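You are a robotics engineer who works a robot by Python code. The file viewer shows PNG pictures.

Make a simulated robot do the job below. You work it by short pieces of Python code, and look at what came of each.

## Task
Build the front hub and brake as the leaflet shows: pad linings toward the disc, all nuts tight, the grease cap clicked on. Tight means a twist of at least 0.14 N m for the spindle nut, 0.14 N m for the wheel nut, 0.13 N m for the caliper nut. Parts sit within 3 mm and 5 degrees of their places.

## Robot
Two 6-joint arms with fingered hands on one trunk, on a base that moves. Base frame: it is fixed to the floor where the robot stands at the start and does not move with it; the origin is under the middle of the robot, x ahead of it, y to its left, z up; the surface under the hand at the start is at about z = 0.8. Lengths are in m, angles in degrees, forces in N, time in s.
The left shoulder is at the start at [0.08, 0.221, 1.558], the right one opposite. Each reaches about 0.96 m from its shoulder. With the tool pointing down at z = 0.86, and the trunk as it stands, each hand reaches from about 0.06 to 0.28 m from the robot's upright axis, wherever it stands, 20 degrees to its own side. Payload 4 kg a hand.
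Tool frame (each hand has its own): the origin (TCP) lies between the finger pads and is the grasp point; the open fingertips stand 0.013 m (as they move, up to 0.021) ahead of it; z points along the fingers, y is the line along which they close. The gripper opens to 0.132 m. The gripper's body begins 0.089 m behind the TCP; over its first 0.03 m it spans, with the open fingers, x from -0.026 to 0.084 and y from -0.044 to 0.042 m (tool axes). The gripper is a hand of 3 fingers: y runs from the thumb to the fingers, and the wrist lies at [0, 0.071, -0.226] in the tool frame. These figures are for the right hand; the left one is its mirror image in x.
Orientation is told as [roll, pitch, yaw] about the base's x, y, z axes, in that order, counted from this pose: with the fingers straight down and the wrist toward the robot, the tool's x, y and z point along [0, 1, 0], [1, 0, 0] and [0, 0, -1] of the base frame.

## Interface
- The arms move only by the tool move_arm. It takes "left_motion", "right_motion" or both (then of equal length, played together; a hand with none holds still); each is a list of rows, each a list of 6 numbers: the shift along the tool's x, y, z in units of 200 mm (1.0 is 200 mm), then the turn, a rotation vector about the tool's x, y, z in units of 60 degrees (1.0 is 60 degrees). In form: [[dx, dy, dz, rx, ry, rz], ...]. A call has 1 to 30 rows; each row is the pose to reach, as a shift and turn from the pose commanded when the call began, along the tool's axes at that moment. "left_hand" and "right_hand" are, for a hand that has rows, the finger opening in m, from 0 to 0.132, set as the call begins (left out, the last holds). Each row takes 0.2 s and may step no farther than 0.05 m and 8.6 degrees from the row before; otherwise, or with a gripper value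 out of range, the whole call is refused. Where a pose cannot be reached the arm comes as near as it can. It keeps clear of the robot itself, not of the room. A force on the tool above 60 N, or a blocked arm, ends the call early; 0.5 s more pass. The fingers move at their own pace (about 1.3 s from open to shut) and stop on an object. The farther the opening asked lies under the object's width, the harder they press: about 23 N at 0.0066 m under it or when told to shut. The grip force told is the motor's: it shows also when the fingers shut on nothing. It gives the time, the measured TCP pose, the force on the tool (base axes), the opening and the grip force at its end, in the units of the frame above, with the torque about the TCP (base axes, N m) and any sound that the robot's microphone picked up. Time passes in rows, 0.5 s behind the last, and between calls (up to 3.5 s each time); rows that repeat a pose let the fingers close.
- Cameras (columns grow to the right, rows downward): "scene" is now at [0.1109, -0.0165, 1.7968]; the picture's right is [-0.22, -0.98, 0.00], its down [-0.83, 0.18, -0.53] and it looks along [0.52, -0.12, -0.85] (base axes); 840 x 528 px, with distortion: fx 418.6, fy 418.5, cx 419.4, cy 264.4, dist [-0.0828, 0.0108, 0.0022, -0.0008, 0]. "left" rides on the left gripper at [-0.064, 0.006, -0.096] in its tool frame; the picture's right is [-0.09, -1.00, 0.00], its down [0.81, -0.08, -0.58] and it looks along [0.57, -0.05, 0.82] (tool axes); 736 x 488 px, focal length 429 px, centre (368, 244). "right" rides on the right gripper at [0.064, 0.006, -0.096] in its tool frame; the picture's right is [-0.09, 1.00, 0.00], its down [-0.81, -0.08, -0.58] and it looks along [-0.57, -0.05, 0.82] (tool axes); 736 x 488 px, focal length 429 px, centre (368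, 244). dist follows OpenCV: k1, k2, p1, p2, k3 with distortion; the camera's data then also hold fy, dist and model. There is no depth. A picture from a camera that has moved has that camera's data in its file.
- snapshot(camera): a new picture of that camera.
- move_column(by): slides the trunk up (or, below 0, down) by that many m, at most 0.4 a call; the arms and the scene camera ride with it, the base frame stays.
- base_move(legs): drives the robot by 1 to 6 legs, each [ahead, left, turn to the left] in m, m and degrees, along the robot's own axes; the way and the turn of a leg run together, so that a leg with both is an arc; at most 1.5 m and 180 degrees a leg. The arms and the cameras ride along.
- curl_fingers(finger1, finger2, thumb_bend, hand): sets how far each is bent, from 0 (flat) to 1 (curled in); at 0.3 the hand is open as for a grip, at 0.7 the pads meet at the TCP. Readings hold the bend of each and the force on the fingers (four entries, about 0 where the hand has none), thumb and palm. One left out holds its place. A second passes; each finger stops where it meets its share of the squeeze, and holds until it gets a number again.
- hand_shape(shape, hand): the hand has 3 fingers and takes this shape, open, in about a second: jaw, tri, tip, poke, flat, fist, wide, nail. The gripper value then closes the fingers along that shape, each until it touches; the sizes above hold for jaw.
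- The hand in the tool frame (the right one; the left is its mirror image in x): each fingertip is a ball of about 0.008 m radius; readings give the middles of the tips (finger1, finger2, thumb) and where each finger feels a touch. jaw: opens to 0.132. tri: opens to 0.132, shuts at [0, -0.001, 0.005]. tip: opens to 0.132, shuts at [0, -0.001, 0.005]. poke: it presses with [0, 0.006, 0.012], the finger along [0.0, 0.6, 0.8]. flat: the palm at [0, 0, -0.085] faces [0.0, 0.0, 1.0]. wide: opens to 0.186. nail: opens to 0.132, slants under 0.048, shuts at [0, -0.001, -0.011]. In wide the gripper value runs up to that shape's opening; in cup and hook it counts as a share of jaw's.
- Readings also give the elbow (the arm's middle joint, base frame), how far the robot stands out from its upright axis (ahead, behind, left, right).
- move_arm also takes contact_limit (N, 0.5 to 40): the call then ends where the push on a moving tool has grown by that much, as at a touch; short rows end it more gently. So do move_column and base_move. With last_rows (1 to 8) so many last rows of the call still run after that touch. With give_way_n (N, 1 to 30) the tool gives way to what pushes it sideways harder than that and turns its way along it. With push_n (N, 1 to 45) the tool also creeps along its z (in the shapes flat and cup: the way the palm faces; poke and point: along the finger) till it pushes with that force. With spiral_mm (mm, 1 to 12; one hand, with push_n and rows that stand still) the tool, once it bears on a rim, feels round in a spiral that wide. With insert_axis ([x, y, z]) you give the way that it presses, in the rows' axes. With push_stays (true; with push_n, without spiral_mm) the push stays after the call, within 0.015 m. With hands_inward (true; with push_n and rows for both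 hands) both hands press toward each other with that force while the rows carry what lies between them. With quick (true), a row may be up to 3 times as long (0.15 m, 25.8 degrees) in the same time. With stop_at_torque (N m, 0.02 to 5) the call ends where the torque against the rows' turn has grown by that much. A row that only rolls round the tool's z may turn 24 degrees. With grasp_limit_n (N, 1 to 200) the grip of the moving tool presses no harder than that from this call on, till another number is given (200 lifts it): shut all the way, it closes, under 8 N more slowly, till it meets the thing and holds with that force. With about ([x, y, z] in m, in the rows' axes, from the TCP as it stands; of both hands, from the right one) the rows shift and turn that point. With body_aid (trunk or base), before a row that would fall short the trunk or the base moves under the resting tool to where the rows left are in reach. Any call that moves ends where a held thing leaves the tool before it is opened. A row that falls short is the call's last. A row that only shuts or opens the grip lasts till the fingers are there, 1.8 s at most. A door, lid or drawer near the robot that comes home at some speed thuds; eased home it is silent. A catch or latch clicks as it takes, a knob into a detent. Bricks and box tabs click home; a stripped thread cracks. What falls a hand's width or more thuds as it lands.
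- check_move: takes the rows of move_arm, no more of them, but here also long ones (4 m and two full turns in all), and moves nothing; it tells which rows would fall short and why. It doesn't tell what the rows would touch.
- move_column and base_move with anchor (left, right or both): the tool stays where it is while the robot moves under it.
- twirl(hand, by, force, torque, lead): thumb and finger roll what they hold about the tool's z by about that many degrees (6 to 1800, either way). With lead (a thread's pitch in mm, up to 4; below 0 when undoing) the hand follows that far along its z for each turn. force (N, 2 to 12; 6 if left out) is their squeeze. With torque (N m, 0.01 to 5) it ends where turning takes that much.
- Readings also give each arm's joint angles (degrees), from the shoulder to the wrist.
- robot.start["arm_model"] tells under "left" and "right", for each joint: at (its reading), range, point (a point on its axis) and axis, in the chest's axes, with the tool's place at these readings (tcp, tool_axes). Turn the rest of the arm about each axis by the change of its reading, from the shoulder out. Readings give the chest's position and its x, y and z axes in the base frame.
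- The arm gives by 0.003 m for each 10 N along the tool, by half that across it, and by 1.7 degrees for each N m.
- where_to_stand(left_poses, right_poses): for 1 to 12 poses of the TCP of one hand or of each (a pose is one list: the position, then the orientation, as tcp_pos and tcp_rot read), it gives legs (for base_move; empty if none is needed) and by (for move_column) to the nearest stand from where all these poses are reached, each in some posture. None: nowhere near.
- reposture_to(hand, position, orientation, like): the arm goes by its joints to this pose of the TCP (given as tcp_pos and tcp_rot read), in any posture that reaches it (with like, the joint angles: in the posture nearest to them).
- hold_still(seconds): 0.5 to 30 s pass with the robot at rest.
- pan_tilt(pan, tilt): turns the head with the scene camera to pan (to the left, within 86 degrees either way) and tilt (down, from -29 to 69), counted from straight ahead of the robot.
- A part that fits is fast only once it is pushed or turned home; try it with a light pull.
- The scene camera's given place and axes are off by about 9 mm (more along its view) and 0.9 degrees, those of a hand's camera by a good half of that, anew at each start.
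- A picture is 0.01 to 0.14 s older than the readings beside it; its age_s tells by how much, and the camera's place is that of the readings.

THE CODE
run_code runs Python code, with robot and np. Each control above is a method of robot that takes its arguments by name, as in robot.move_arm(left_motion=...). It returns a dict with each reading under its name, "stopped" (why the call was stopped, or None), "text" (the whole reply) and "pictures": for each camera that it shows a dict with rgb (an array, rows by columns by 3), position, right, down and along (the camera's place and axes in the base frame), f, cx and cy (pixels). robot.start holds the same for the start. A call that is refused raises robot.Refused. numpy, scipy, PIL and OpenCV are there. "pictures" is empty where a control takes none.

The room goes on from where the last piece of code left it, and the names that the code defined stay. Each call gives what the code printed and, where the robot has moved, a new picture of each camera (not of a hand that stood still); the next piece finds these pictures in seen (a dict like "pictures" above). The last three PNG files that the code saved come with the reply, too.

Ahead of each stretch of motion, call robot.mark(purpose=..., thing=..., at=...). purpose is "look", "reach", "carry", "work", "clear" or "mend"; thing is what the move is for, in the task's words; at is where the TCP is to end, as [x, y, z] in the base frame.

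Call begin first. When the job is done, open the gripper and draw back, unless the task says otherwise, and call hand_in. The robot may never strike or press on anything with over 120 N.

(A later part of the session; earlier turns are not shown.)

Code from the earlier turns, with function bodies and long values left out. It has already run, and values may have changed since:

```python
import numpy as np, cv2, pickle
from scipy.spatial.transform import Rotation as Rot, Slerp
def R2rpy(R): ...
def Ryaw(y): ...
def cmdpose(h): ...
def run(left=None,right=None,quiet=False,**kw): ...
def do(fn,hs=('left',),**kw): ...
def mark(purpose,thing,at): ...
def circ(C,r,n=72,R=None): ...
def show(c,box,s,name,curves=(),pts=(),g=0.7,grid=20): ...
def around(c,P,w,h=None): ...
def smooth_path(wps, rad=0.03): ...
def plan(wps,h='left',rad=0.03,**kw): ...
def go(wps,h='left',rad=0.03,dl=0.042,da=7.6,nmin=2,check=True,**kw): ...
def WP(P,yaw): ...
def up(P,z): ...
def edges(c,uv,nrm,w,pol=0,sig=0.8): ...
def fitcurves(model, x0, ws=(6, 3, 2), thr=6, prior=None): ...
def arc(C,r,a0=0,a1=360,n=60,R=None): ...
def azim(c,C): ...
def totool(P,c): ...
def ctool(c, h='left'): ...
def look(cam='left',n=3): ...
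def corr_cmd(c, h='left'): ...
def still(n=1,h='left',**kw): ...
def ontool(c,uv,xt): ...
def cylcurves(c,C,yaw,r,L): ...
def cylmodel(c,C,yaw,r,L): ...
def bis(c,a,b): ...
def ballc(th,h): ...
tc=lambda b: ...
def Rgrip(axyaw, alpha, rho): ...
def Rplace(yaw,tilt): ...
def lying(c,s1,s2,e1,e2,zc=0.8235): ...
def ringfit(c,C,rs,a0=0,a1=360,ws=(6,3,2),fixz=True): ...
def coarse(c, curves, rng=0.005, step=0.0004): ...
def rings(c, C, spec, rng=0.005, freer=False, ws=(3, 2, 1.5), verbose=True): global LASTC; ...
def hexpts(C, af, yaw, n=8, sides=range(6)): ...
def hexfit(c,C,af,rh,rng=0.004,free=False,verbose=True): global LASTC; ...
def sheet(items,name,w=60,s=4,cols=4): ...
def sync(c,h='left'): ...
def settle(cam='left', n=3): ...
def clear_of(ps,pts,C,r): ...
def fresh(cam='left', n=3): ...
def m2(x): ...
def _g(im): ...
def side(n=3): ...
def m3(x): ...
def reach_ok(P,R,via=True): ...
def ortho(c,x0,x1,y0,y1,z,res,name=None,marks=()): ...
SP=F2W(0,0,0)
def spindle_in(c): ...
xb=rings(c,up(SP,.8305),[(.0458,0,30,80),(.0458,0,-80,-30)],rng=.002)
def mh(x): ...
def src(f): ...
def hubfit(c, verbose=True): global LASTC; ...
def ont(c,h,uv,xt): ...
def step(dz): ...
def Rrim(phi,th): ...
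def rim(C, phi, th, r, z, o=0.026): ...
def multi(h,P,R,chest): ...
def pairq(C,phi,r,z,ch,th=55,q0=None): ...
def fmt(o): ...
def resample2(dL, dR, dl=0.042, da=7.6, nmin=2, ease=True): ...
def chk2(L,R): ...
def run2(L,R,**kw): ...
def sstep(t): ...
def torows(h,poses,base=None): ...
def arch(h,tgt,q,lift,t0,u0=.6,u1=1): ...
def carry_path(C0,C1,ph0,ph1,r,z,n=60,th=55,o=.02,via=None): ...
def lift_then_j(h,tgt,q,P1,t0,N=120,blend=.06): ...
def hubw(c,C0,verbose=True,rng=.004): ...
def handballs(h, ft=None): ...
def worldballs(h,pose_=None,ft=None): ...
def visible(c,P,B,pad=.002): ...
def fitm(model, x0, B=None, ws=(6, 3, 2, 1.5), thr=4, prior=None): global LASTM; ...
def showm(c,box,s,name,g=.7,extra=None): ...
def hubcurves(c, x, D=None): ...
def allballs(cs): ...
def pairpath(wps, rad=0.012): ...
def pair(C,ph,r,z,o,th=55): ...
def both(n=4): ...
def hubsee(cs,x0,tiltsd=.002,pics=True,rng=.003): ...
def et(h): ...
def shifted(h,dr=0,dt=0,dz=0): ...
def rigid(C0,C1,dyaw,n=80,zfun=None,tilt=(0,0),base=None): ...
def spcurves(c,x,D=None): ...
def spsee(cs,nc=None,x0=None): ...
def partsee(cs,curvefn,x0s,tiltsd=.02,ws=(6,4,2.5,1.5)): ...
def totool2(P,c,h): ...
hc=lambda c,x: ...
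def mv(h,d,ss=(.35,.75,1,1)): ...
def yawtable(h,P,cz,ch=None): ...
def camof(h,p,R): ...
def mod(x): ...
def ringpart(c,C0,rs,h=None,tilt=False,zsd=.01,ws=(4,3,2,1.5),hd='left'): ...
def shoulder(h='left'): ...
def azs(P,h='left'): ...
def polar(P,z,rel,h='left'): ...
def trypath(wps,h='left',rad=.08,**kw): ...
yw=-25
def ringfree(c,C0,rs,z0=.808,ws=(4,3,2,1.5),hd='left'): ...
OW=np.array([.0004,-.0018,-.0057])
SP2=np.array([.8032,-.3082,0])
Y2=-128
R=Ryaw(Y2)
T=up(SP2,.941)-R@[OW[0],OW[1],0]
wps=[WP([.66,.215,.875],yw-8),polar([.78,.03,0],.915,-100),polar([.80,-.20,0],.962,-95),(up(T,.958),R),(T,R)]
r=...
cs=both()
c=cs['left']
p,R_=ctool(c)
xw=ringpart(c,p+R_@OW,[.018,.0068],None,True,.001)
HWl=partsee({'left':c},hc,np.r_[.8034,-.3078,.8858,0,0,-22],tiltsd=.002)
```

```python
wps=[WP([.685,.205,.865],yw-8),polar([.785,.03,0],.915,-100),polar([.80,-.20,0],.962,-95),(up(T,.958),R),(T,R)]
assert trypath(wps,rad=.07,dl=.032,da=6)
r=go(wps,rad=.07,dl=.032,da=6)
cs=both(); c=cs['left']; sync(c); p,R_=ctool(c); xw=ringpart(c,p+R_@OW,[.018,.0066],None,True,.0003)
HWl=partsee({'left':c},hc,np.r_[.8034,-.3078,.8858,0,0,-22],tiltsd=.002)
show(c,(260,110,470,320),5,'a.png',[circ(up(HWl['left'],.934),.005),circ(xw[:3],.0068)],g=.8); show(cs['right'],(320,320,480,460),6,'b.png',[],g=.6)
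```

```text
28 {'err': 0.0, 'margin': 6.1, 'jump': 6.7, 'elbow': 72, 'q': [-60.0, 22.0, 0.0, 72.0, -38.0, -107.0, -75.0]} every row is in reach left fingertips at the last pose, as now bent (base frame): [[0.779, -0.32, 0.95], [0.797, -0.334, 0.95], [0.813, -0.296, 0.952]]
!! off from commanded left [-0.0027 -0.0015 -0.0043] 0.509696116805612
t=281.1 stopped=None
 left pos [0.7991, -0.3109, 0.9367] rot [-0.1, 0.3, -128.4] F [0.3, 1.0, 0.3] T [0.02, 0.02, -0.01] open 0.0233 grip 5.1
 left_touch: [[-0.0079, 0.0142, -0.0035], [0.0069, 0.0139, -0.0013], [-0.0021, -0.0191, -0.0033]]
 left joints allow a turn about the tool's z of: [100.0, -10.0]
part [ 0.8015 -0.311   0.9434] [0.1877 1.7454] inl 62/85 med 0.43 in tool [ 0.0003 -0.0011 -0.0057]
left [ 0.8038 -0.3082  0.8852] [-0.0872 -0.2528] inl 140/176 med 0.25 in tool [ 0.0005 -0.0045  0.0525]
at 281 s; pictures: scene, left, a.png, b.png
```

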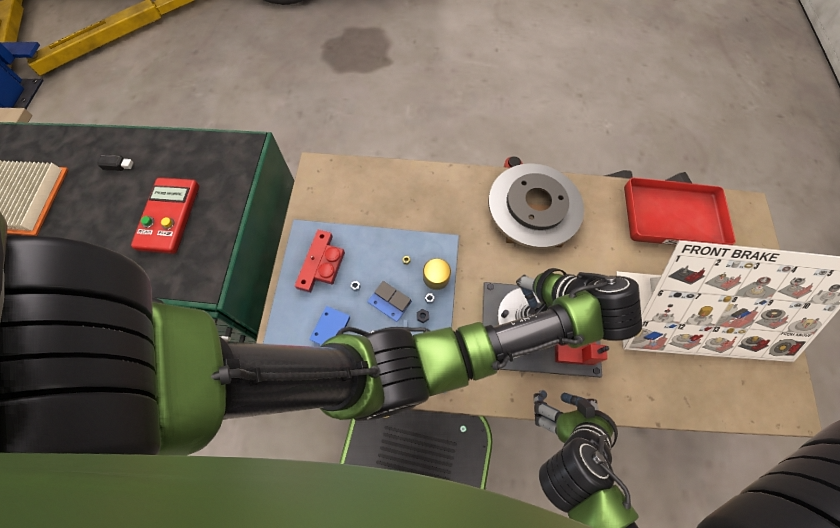

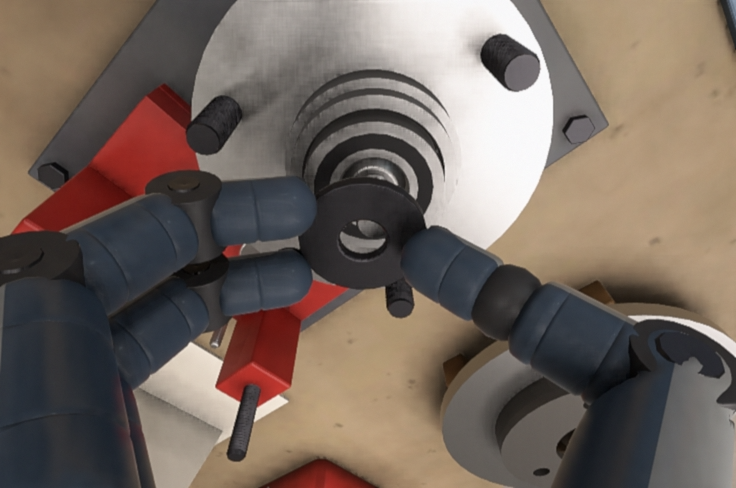

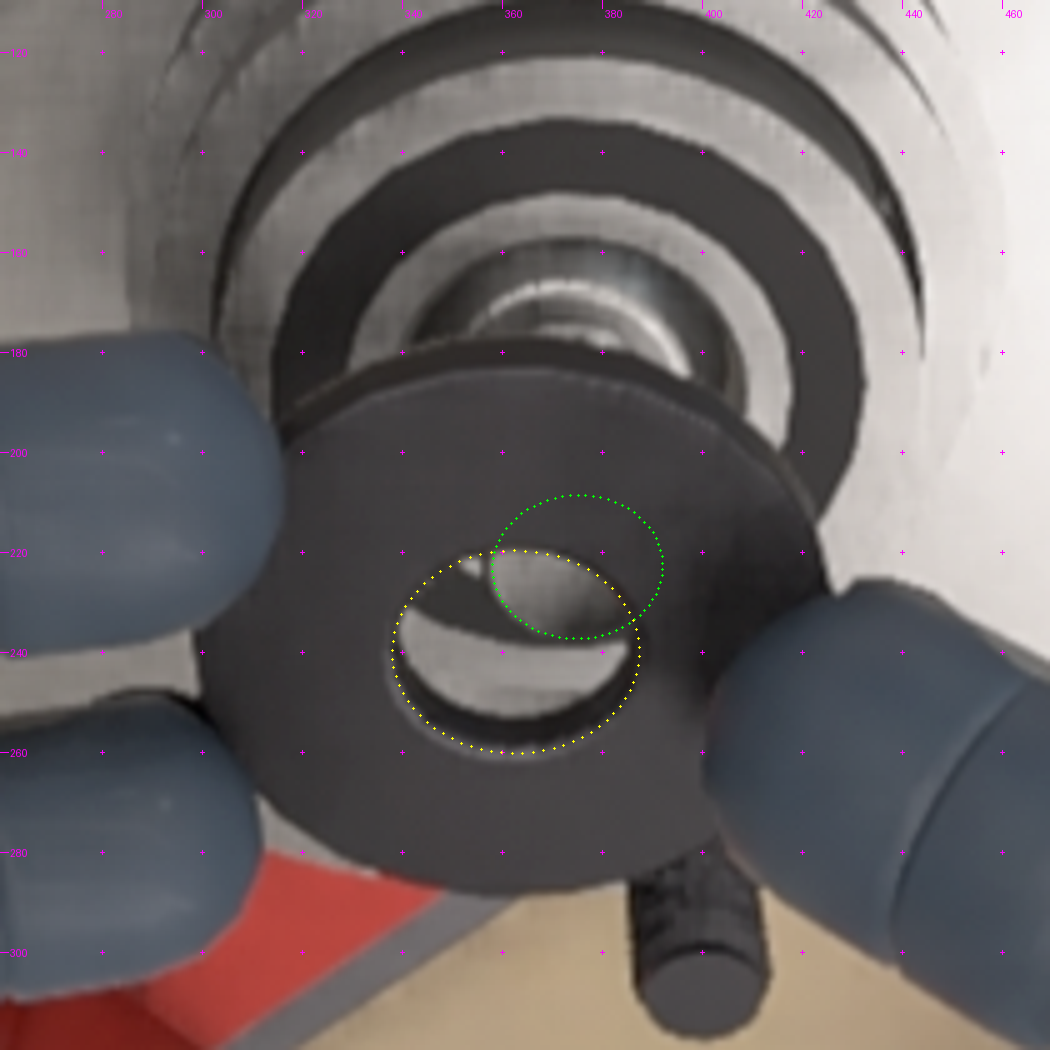

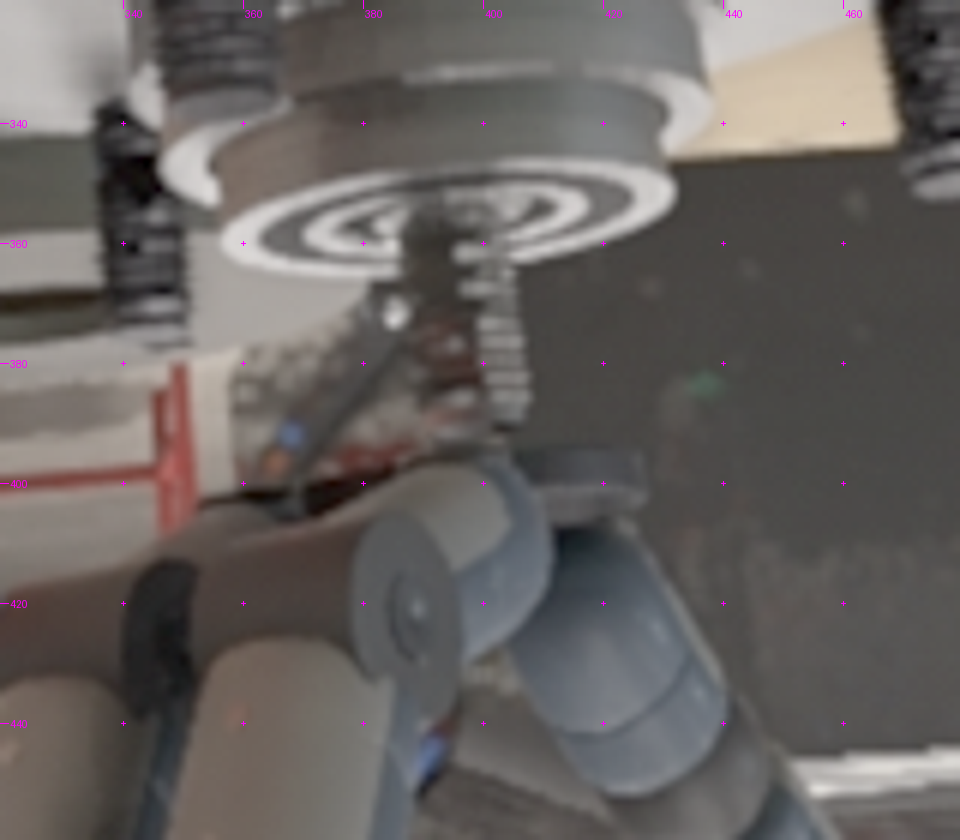

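```python
p,R=cmdpose('left'); d=np.r_[HWl['left'][:2]-xw[:2],-.003]
r=run(left=[(p+d*s,R) for s in(.5,1,1)])
def wlook():
    global cs,c,xw,xb
    cs=both(); c=cs['left']; sync(c); p,R_=ctool(c); xw=ringpart(c,p+R_@OW,[.018,.0066],None,False,.0003)
    xb=rings(c,up(SP2,.9127),[(.0198,0,-75,75),(.015,0,-55,55),(.0236,0,-80,80)],rng=.002); print('off',xb[:2]-xw[:2])
    show(c,(290,150,440,310),6,'a.png',[circ(up(xb,.934),.005),circ(xw[:3],.0068),circ(xw[:3]-[0,0,.0033],.0066)],g=.8)
OW=np.array([.0003,-.0011,-.0057]); wlook()
```

```text
t=282.4 stopped=None
 left pos [0.8026, -0.3091, 0.935] rot [-0.1, 0.3, -128.4] F [0.5, 0.0, -0.3] T [0.0, 0.03, -0.03] open 0.0234 grip 4.9
 left_touch: [[-0.0065, 0.0141, -0.0033], [0.007, 0.0147, -0.0026], [-0.0009, -0.0195, -0.0027]]
 left joints allow a turn about the tool's z of: [90.0, -10.0]
part [ 0.8054 -0.3104  0.9388] [0. 0.] inl 53/85 med 0.44 in tool [ 0.0018 -0.0012 -0.0034]
rings [ 0.8043 -0.3099  0.9127] [] inl 170/180 med 0.26
off [-0.0011  0.0005]
at 282 s; pictures: scene, a.png
```

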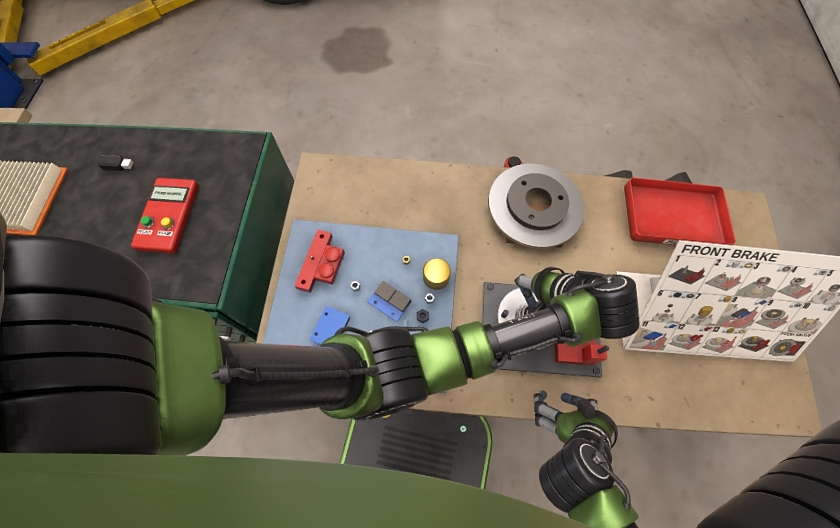

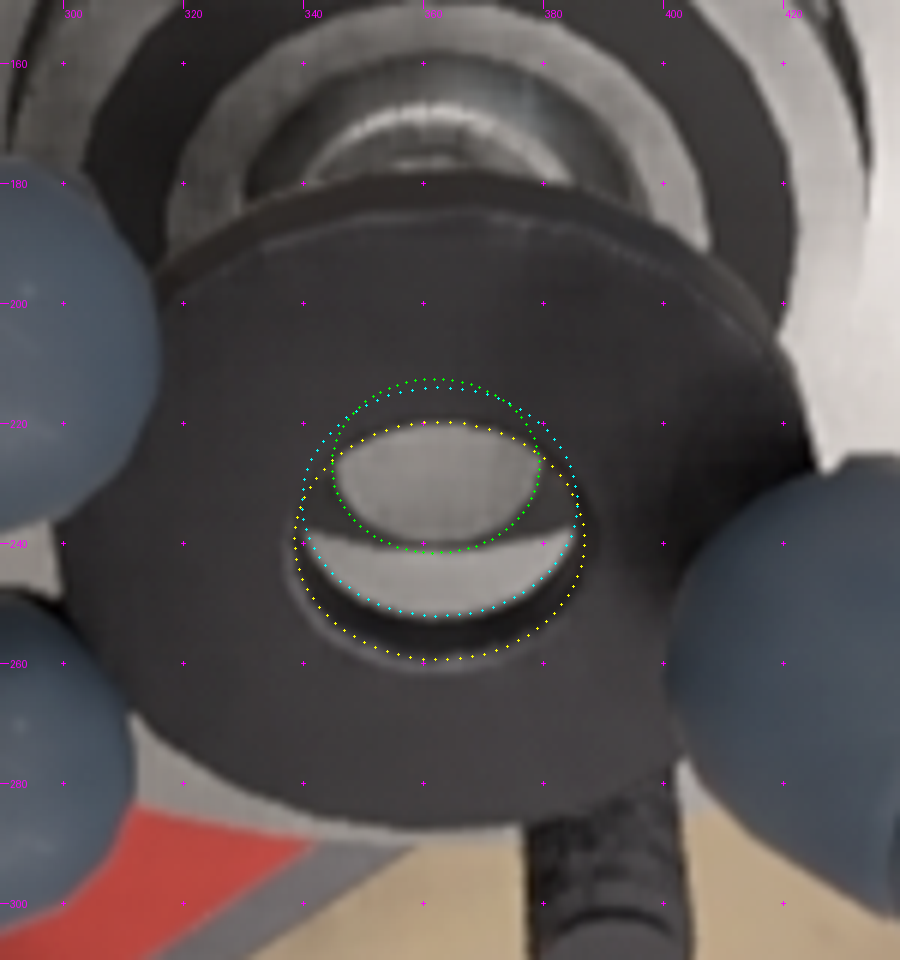

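```python
mark('work','spindle washer',up(SP2,.9105))
p,R=cmdpose('left'); d=-R[:,0]*.0004
r=go([(p+d+[0,0,-.001],R),(up(p+d,.9095),R)],dl=.004,rad=.001,contact_limit=3)
cs=both(); c=cs['left']; sync(c); print(ctool(c)[0]); show(c,(260,130,470,330),5,'a.png',[],g=.8); show(cs['right'],(320,320,480,460),6,'b.png',[],g=.6)
```

```text
t=284.3 stopped=None
 left pos [0.802, -0.3101, 0.9114] rot [-0.1, 0.4, -128.4] F [-0.2, 0.7, 2.7] T [0.05, -0.03, -0.03] open 0.0234 grip 4.9
 left_touch: [[-0.0065, 0.0141, -0.0033], [0.0075, 0.0146, -0.0026], [-0.0006, -0.0189, -0.0035]]
 left joints allow a turn about the tool's z of: [100.0, -20.0]
[ 0.8012 -0.3102  0.9121]
at 284 s; pictures: scene, left, a.png, b.png
```

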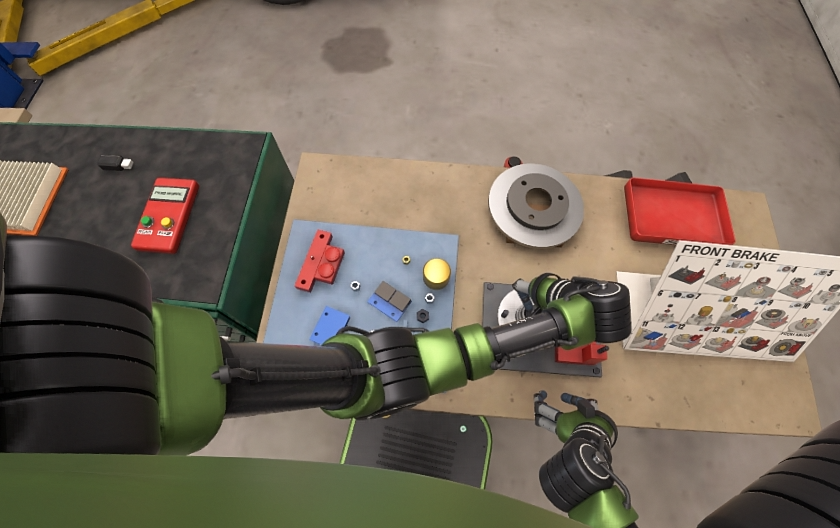

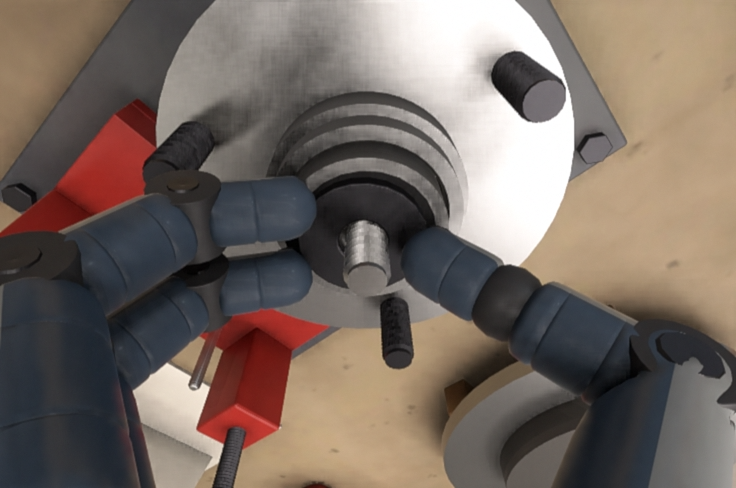

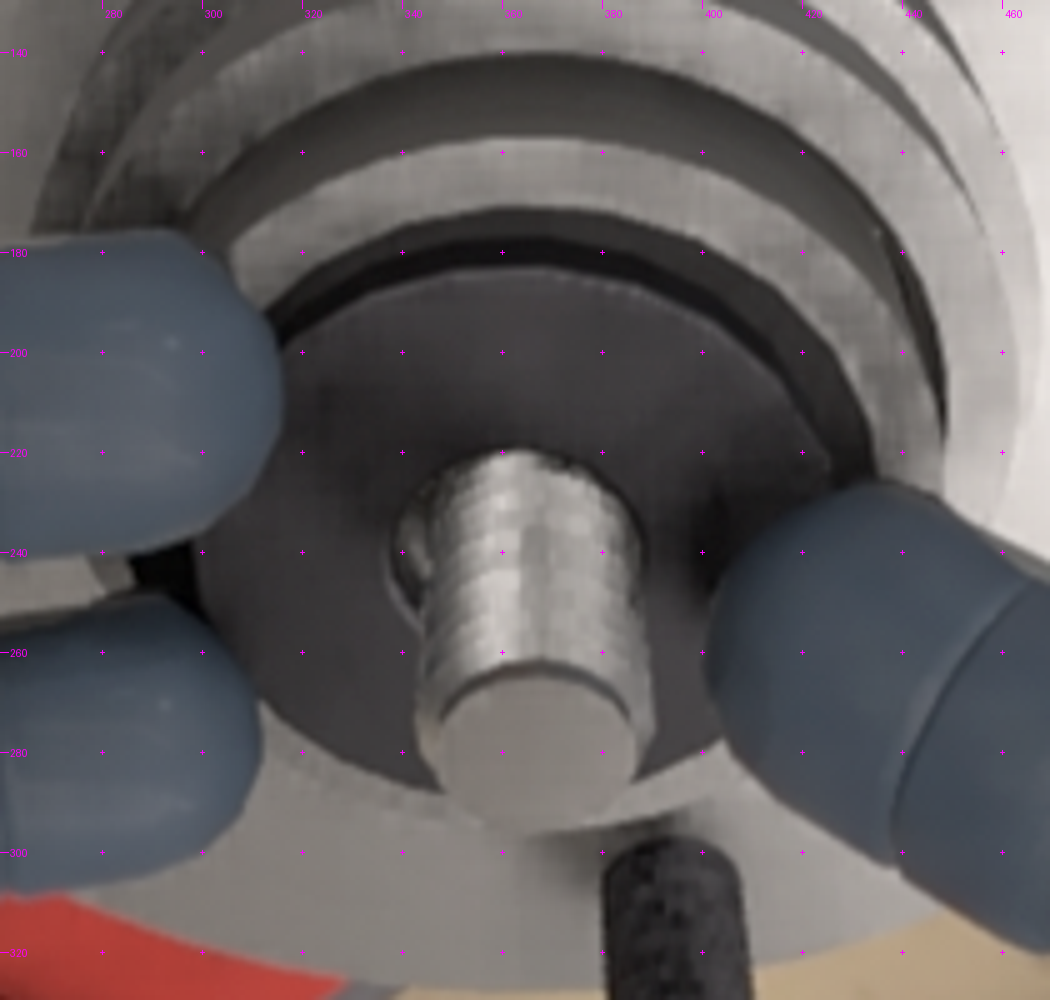

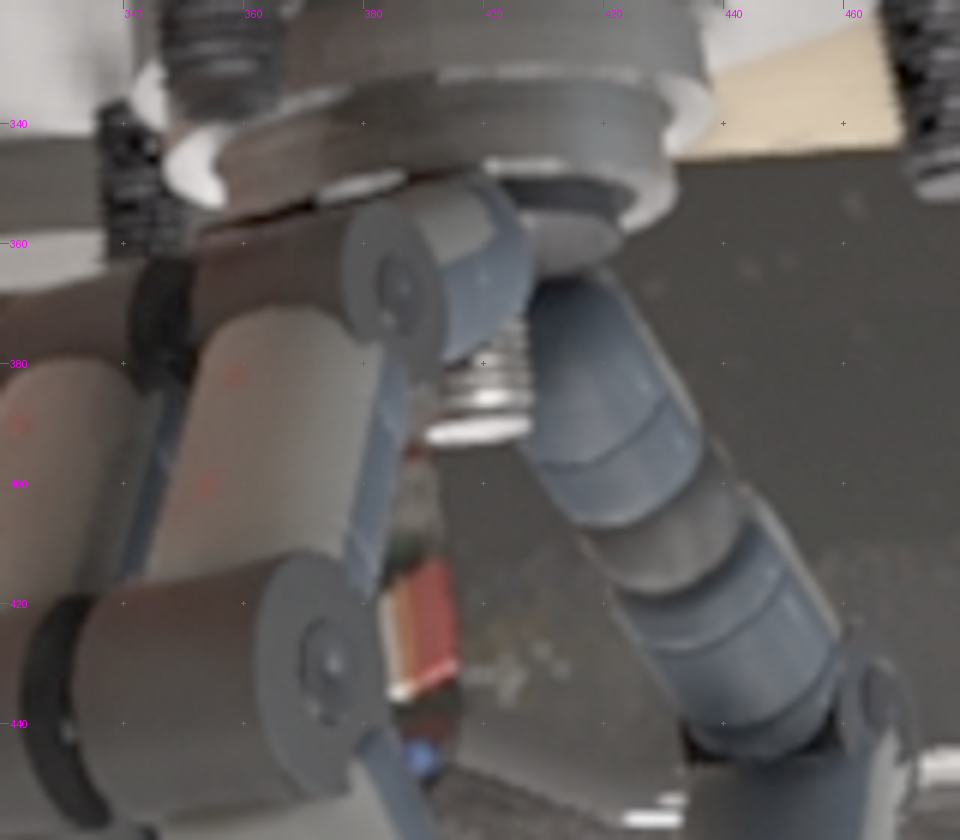

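```python
p,R=cmdpose('left'); mark('clear','spindle washer',up(p,.96))
r=run(left=[(p+[0,0,.001],R)]*2+[(up(p,z),R) for z in(.918,.935,.953,.962)],left_hand=0.04)
NK=np.array([.7745,-.083,.821]); mark('reach','spindle nut',up(NK,.822))
r=do('hand_shape',shape='tip',hand='left')
r=go([WP([.795,-.22,.958],-130),WP(up(NK,.90),-134),WP(up(NK,.862),-134)],rad=.06,left_hand=0.042)
cs=both(); c=cs['left']; sync(c); NK,ny=hexfit(c,NK,.027,.0055,free=True); show(c,around(c,NK,70),7,'a.png',LASTC,g=.55); show(cs['right'],(320,320,480,460),6,'b.png',[],g=.6)
```

```text
t=286.1 stopped=None
 left pos [0.8023, -0.308, 0.9608] rot [-0.1, 0.3, -128.4] F [-0.4, 0.4, 0.4] T [0.0, 0.03, 0.01] open 0.0403 grip 0.0
 left joints allow a turn about the tool's z of: [90.0, -10.0]
t=287.0 stopped=None
 left pos [0.8024, -0.3082, 0.9607] rot [-0.1, 0.3, -128.4] F [0.7, -0.2, -0.7] T [0.02, -0.01, 0.02] open 0.1294 grip 0.0
!! off from commanded left [ 0.0002 -0.0003 -0.0045] 0.36055500081778613
t=290.0 stopped=None
 left pos [0.7747, -0.0833, 0.8575] rot [0.3, -0.2, -134.0] F [-0.7, 0.8, 0.4] T [0.03, -0.02, 0.01] open 0.0417 grip 0.1
 left joints allow a turn about the tool's z of: [70.0, -50.0]
hex [ 0.776  -0.0849  0.821 ] [46.3237  0.027   0.0064] inl 77/84 med 0.17
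at 290 s; pictures: scene, left, a.png, b.png
```

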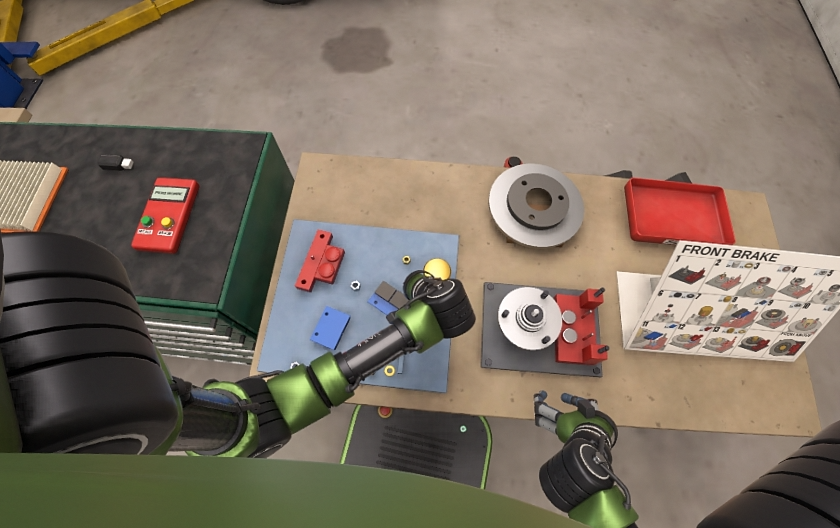

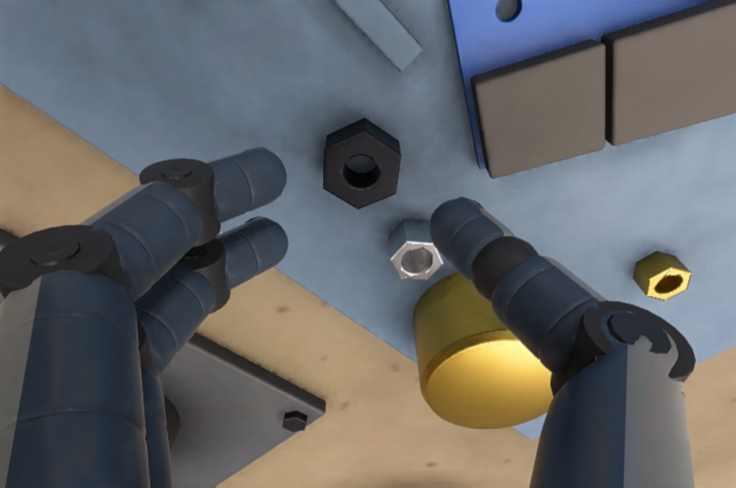

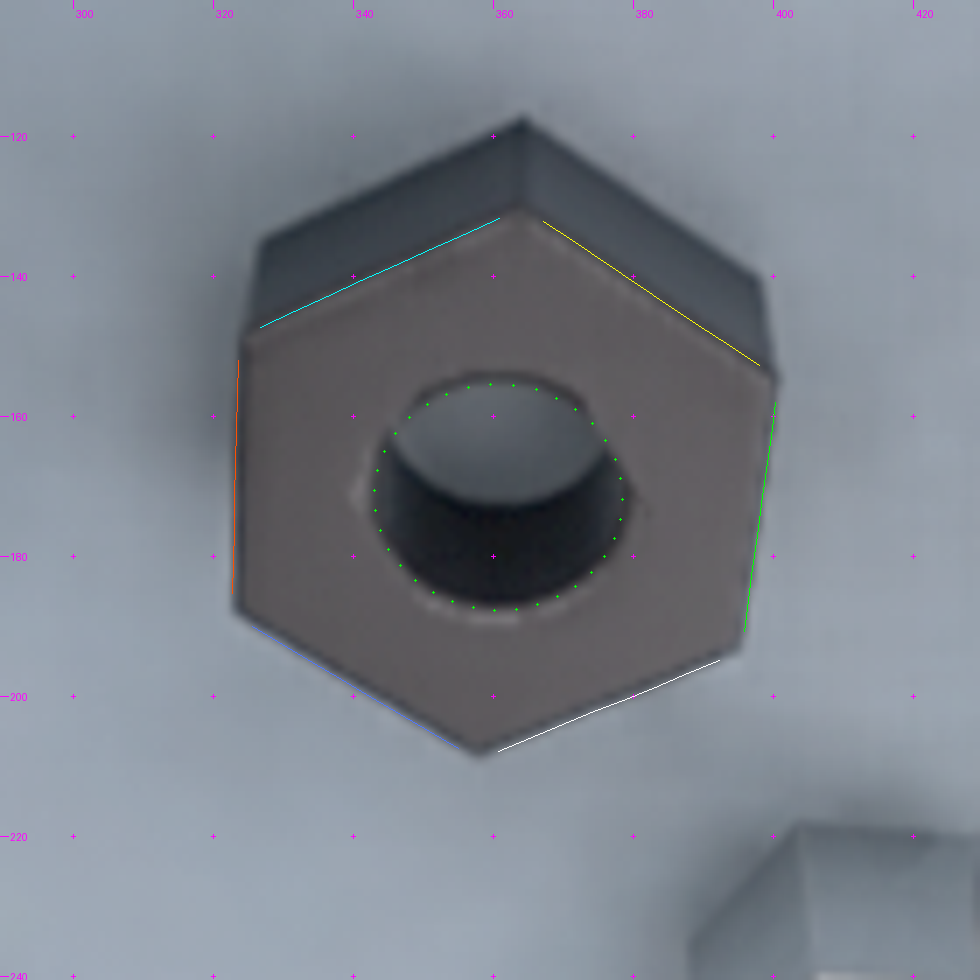

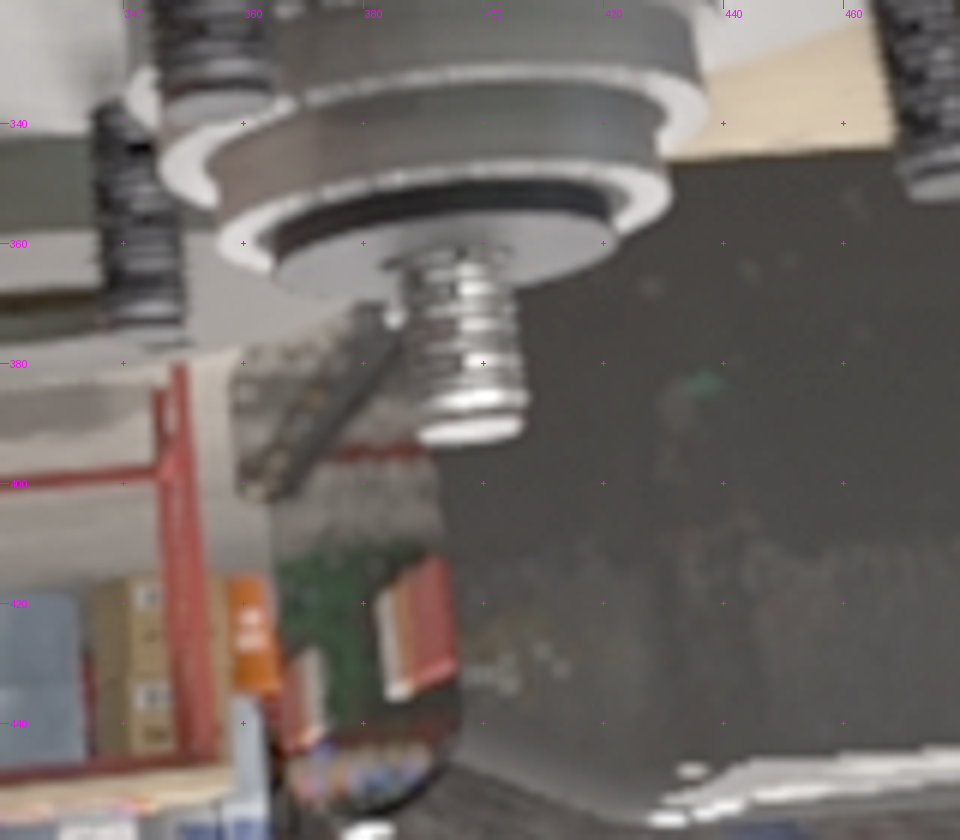

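```python
R=Ryaw(ny-180); T=up(NK,.8225)+R[:,1]*.001
r=go([(up(T,.842),R),(T+[0,0,.001],R)],dl=.012,rad=.012,left_hand=0.035)
r=still(4,push_n=2); print(r.get('left_touch'))
r=still(4,left_hand=0.0,grasp_limit_n=12); print(r.get('left_touch'),r['left_fingertips'],r['left_finger forces'])
assert r['left_grip_force']>8 and r['left_opening']>.015
mark('carry','spindle nut',up(SP2,.945))
p,R=cmdpose('left'); r=go([(p+[0,0,.02],R)],dl=.008)
def nutpart(c,x0,af,rh,hgt,tilt=True,zsd=.01,hd='left',ws=(5,3,2,1.5),verbose=True,rng=.003):
    # x: top centre, tilt x, tilt y, flat normal (deg)
    B=allballs({hd:c})
    def mod(x):
        C=x[:3]; Q=Rot.from_rotvec([x[3],x[4],0]).as_matrix(); az=azim(c,C); o=[C+P@Q.T for P in hexpts([0,0,0],af,x[5],10)]+[arc(C,rh,n=40,R=Q)]
        for k in range(6):
            if np.cos(np.radians(x0[5]+60*k-az))>.6: o+=[C+P@Q.T for P in hexpts([0,0,-hgt],af,x[5],10,[k])]
        return [(c,P) for P in o]
    x0=np.array(x0,float)
    if rng: x0[:2]+=coarse(c,[P for _,P in mod(x0)],rng,.0004)[:2]
    x,q=fitm(mod,x0,B,ws=ws,prior=[.01,.01,zsd]+[.05 if tilt else 1e-5]*2+[20])
    if verbose: print('nut',x[:3],np.degrees(x[3:5]),round(x[5],1),q,'in tool',totool2(x[:3],c,hd))
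    return x
settle(); c=fresh(); p,R_=ctool(c); xn=nutpart(c,np.r_[p+R_@[0,-.001,.001],0,0,ny],.027,.0064,.013); showm(c,(290,140,440,290),6,'a.png',g=.55)
```

```text
t=291.1 stopped=None
 left pos [0.7758, -0.0839, 0.8249] rot [0.2, 0.0, -133.5] F [0.5, -0.1, 0.7] T [0.01, -0.03, -0.03] open 0.0346 grip 0.0
 left joints allow a turn about the tool's z of: [70.0, -60.0]
t=292.2 stopped=None
 left pos [0.7747, -0.0847, 0.8231] rot [0.3, 0.1, -133.5] F [0.2, 0.2, 3.0] T [0.07, -0.03, 0.05] open 0.0347 grip 0.1
 left_mean force: [0.08, 0.12, 0.58]
 left_touch: [-, -, [-0.0008, -0.0286, 0.0152]]
 right_mean force: [-0.09, 0.05, -0.08]
 left joints allow a turn about the tool's z of: [70.0, -60.0]
[None, None, [-0.0008, -0.0286, 0.0152]]
t=293.6 stopped=None
 left pos [0.7737, -0.0833, 0.8218] rot [0.0, -0.2, -133.5] F [1.0, -0.7, 1.2] T [-0.01, 0.02, 0.0] open 0.0239 grip 12.1
 left_mean force: [0.43, 0.49, 2.66]
 left_touch: [[-0.0084, 0.0149, 0.005], [0.007, 0.0149, 0.005], [0.0003, -0.0124, 0.0041]]
 right_mean force: [0.23, -0.15, -0.12]
 left joints allow a turn about the tool's z of: [70.0, -60.0]
[[-0.0084, 0.0149, 0.005], [0.007, 0.0149, 0.005], [0.0003, -0.0124, 0.0041]] [[-0.0116, 0.0189, 0.0057], [0.0126, 0.0183, 0.0055], [0.0, -0.0195, 0.0035]] [6.9, 5.4, 0.1, 0.0, 10.3, 0.0]
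!! off from commanded left [ 0.0014  0.0008 -0.0026] 0.42426382638996424
t=294.7 stopped=None
 left pos [0.7761, -0.0839, 0.8405] rot [0.0, -0.2, -133.5] F [-0.2, -1.3, -1.0] T [-0.02, 0.03, -0.01] open 0.0236 grip 8.1
 left_touch: [[-0.0091, 0.0138, 0.0042], [0.0055, 0.0153, 0.0063], [0.0005, -0.0135, 0.004]]
 left joints allow a turn about the tool's z of: [70.0, -50.0]
nut [ 0.7751 -0.0854  0.8394] [ 1.011  -2.0693] 43.9 inl 80/94 med 0.16 in tool [0.0003 0.0013 0.0025]
at 295 s; pictures: scene, left, a.png
```

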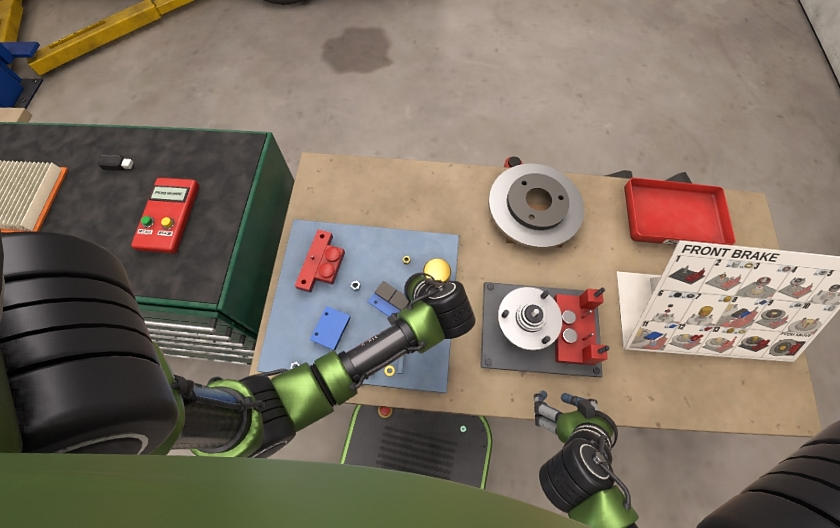

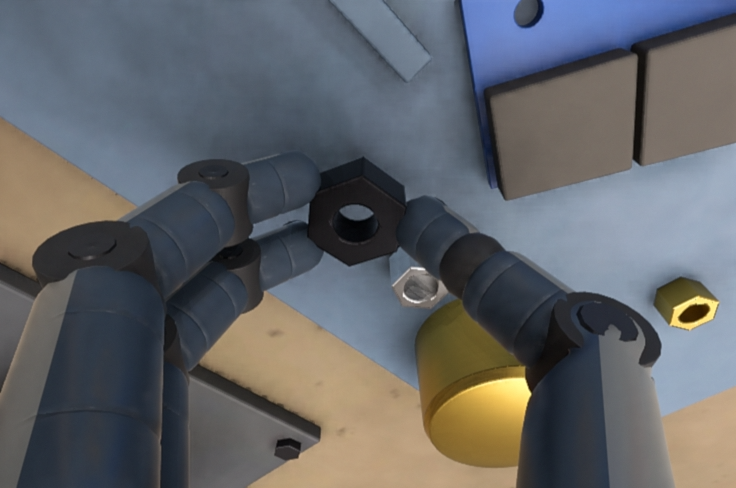

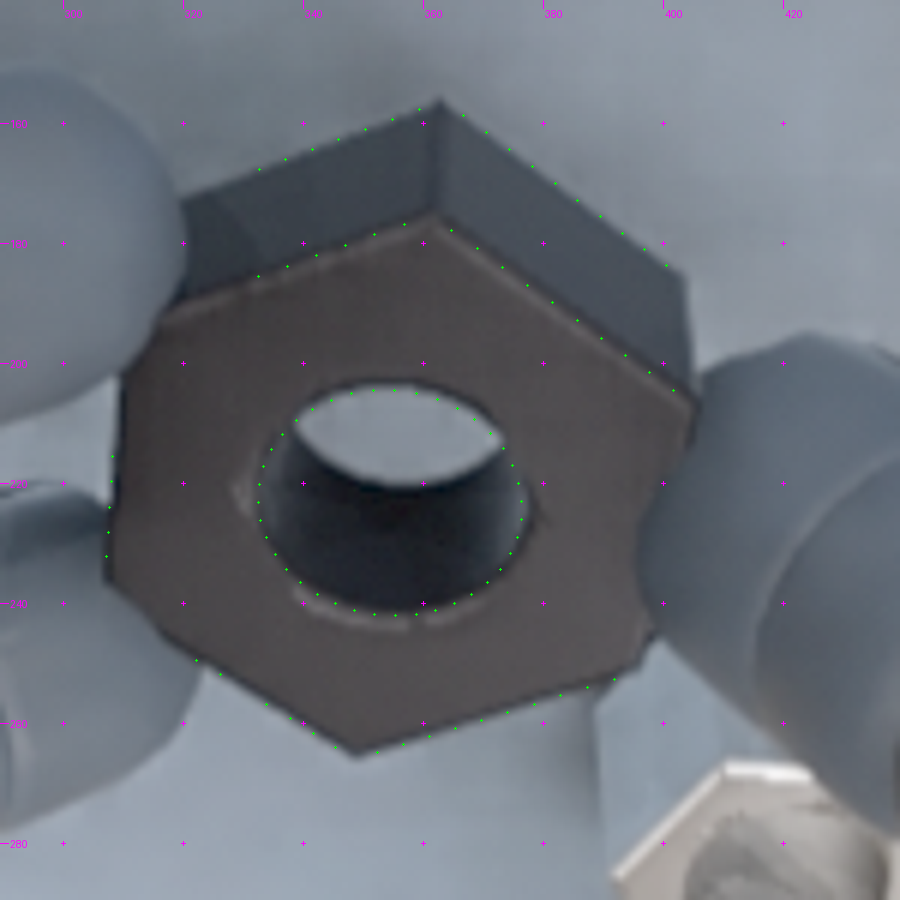

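```python
ON=totool2(xn[:3],c,'left'); R=Ryaw(Y2); T=up(SP2,.956)-R@[ON[0],ON[1],0]
p=cmdpose('left')[0]
wps=[WP(p+[.003,-.03,.07],-133),WP([.795,-.21,.966],-130),(up(T,.967),R),(T,R)]
assert trypath(wps,rad=.05,dl=.022,da=5)
r=go(wps,rad=.05,dl=.022,da=5)
def nlook(tilt=True):
    global cs,c,xn,xb
    cs=both(); c=cs['left']; sync(c); p,R_=ctool(c); yy=R2rpy(R_)[2]
    xn=nutpart(c,np.r_[p+R_@ON,0,0,yy+NY],.027,.0064,.013,tilt); Ln=[P for _,P in LASTM]
    xb=rings(c,up(SP2,.9127),[(.0198,0,-75,75),(.0236,0,-80,80)],rng=.002); print('off',xb[:2]-xn[:2],'nut bottom',xn[2]-.013)
    show(c,(270,110,450,300),5.5,'a.png',[circ(up(xb,.934),.005),np.vstack(Ln)],g=.6); show(cs['right'],(320,320,480,460),6,'b.png',[],g=.6)
NY=43.9+133.5; nlook()
```

```text
15 {'err': 0.0, 'margin': 4.6, 'jump': 4.4, 'elbow': 75, 'q': [-60.0, 21.0, 0.0, 75.0, -39.0, -109.0, -77.0]} every row is in reach left fingertips at the last pose, as now bent (base frame): [[0.783, -0.314, 0.949], [0.802, -0.328, 0.949], [0.816, -0.291, 0.951]]
t=298.2 stopped=None
 left pos [0.8051, -0.3052, 0.9542] rot [-0.5, -0.2, -128.4] F [0.8, 0.2, -0.7] T [-0.01, 0.04, -0.02] open 0.0237 grip 8.5
 left_touch: [[-0.0092, 0.0133, 0.0037], [0.0061, 0.014, 0.0045], [-0.0005, -0.0134, 0.0038]]
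 left joints allow a turn about the tool's z of: [90.0, -10.0]
nut [ 0.8052 -0.3079  0.9517] [ 0.4003 -0.7385] 48.9 inl 76/90 med 0.21 in tool [0.0006 0.001  0.0029]
rings [ 0.8044 -0.3096  0.9127] [] inl 119/120 med 0.18
off [-0.0008 -0.0017] nut bottom 0.9386873501612837
at 298 s; pictures: scene, left, a.png, b.png
```

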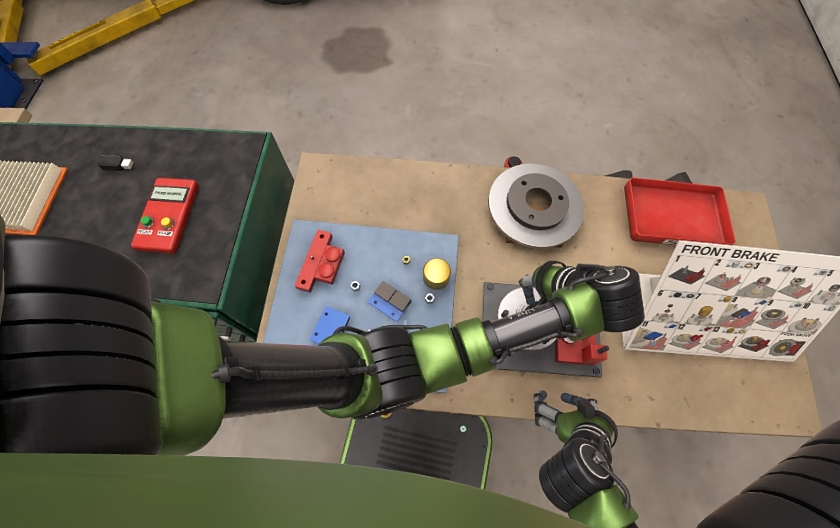

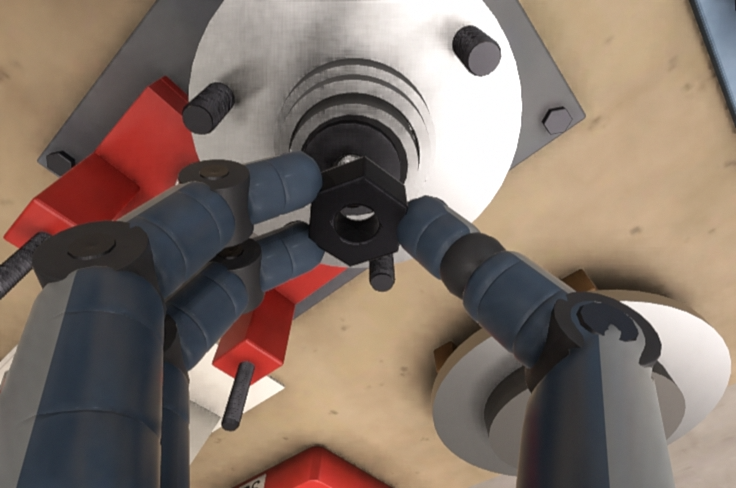

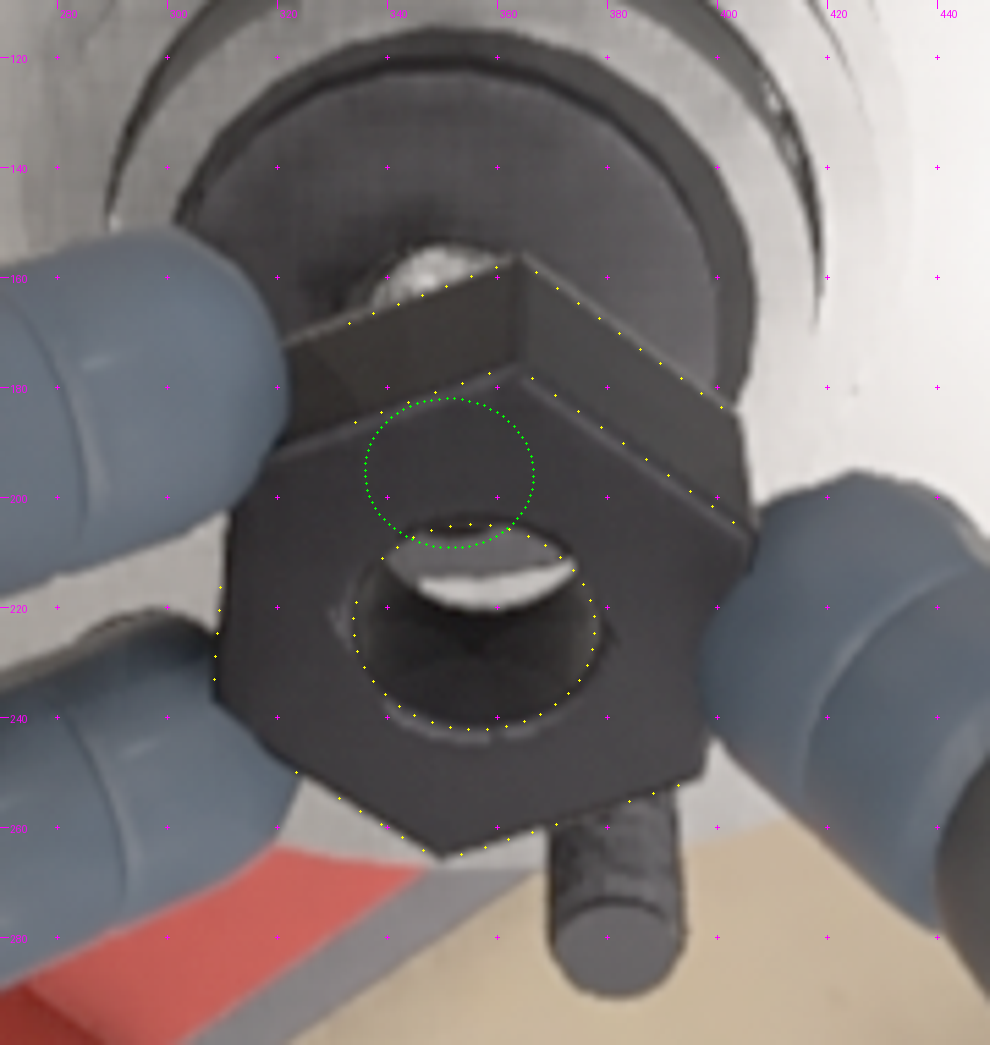

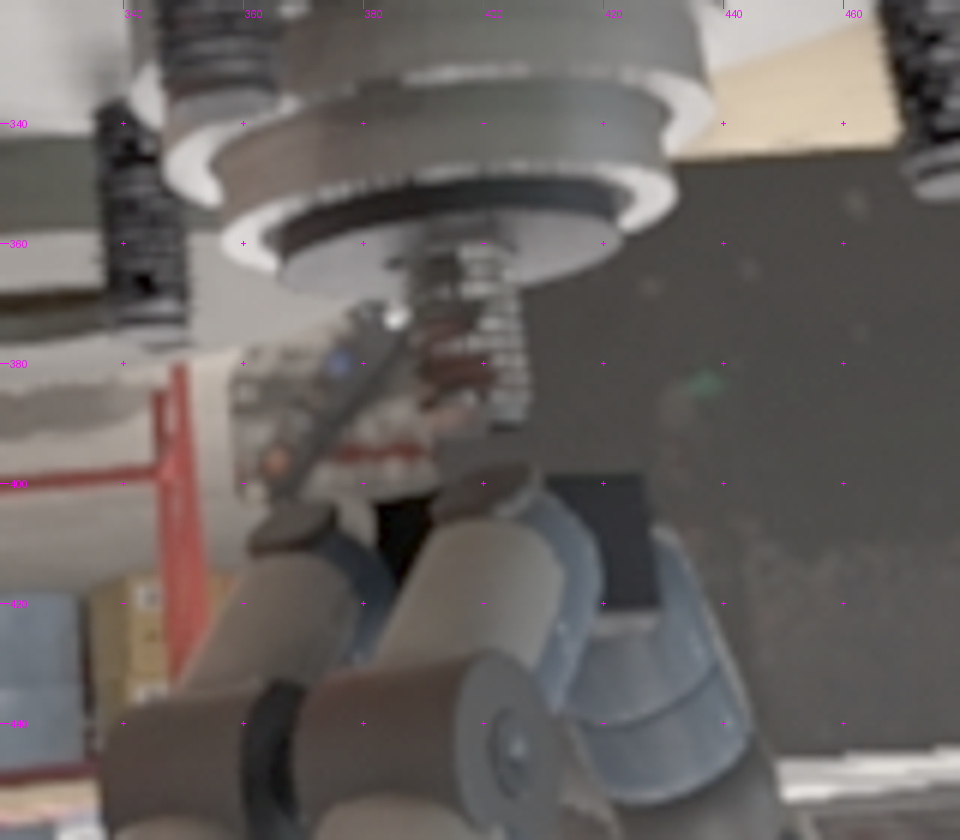

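```python
def regcam(c,x,ref):
    # shift a camera so that a measured thing falls on its known place
    o={k:v for k,v in c.items()}; o['position']=c['position']+np.array(ref)-np.array(x)[:3]; return o
HUBS=np.array([.8032,-.3082,.8855])
def hexwire(x,af,hgt):
    Q=Rot.from_rotvec([x[3],x[4],0]).as_matrix(); t=np.radians(x[5]+30+60*np.arange(7)); V=np.c_[np.cos(t),np.sin(t),0*t]*af/np.sqrt(3)
    o=[x[:3]+V@Q.T,x[:3]+(V-[0,0,hgt])@Q.T]
    return o+[np.array([o[0][k],o[1][k]]) for k in range(6)]
cr=cs['right']; xr=partsee({'right':cr},hc,np.r_[HUBS,0,0,-22],tiltsd=.002)['right']; crr=regcam(cr,xr,HUBS)
xl=partsee({'left':c},hc,np.r_[HUBS,0,0,-22],tiltsd=.002)['left']; xn2=xn.copy(); xn2[:3]+=HUBS-xl[:3]; print(xn2[:3],xb+HUBS-xl[:3])
show(crr,(340,335,450,435),9,'b.png',hexwire(xn2,.027,.013)+[circ(up(HUBS,.934),.005),circ(up(HUBS,.9127),.0237)],g=.5)
```

```text
right [ 0.8026 -0.3087  0.8873] [ 0.4752 -0.0006] inl 174/252 med 0.30 in tool [-0.1315  0.0001  0.1138]
left [ 0.8041 -0.3091  0.8856] [-0.1945 -0.2146] inl 141/185 med 0.23 in tool [0.0011 0.0023 0.069 ]
[ 0.8043 -0.307   0.9516] [ 0.8036 -0.3087  0.9126]
at 298 s; pictures: b.png
```

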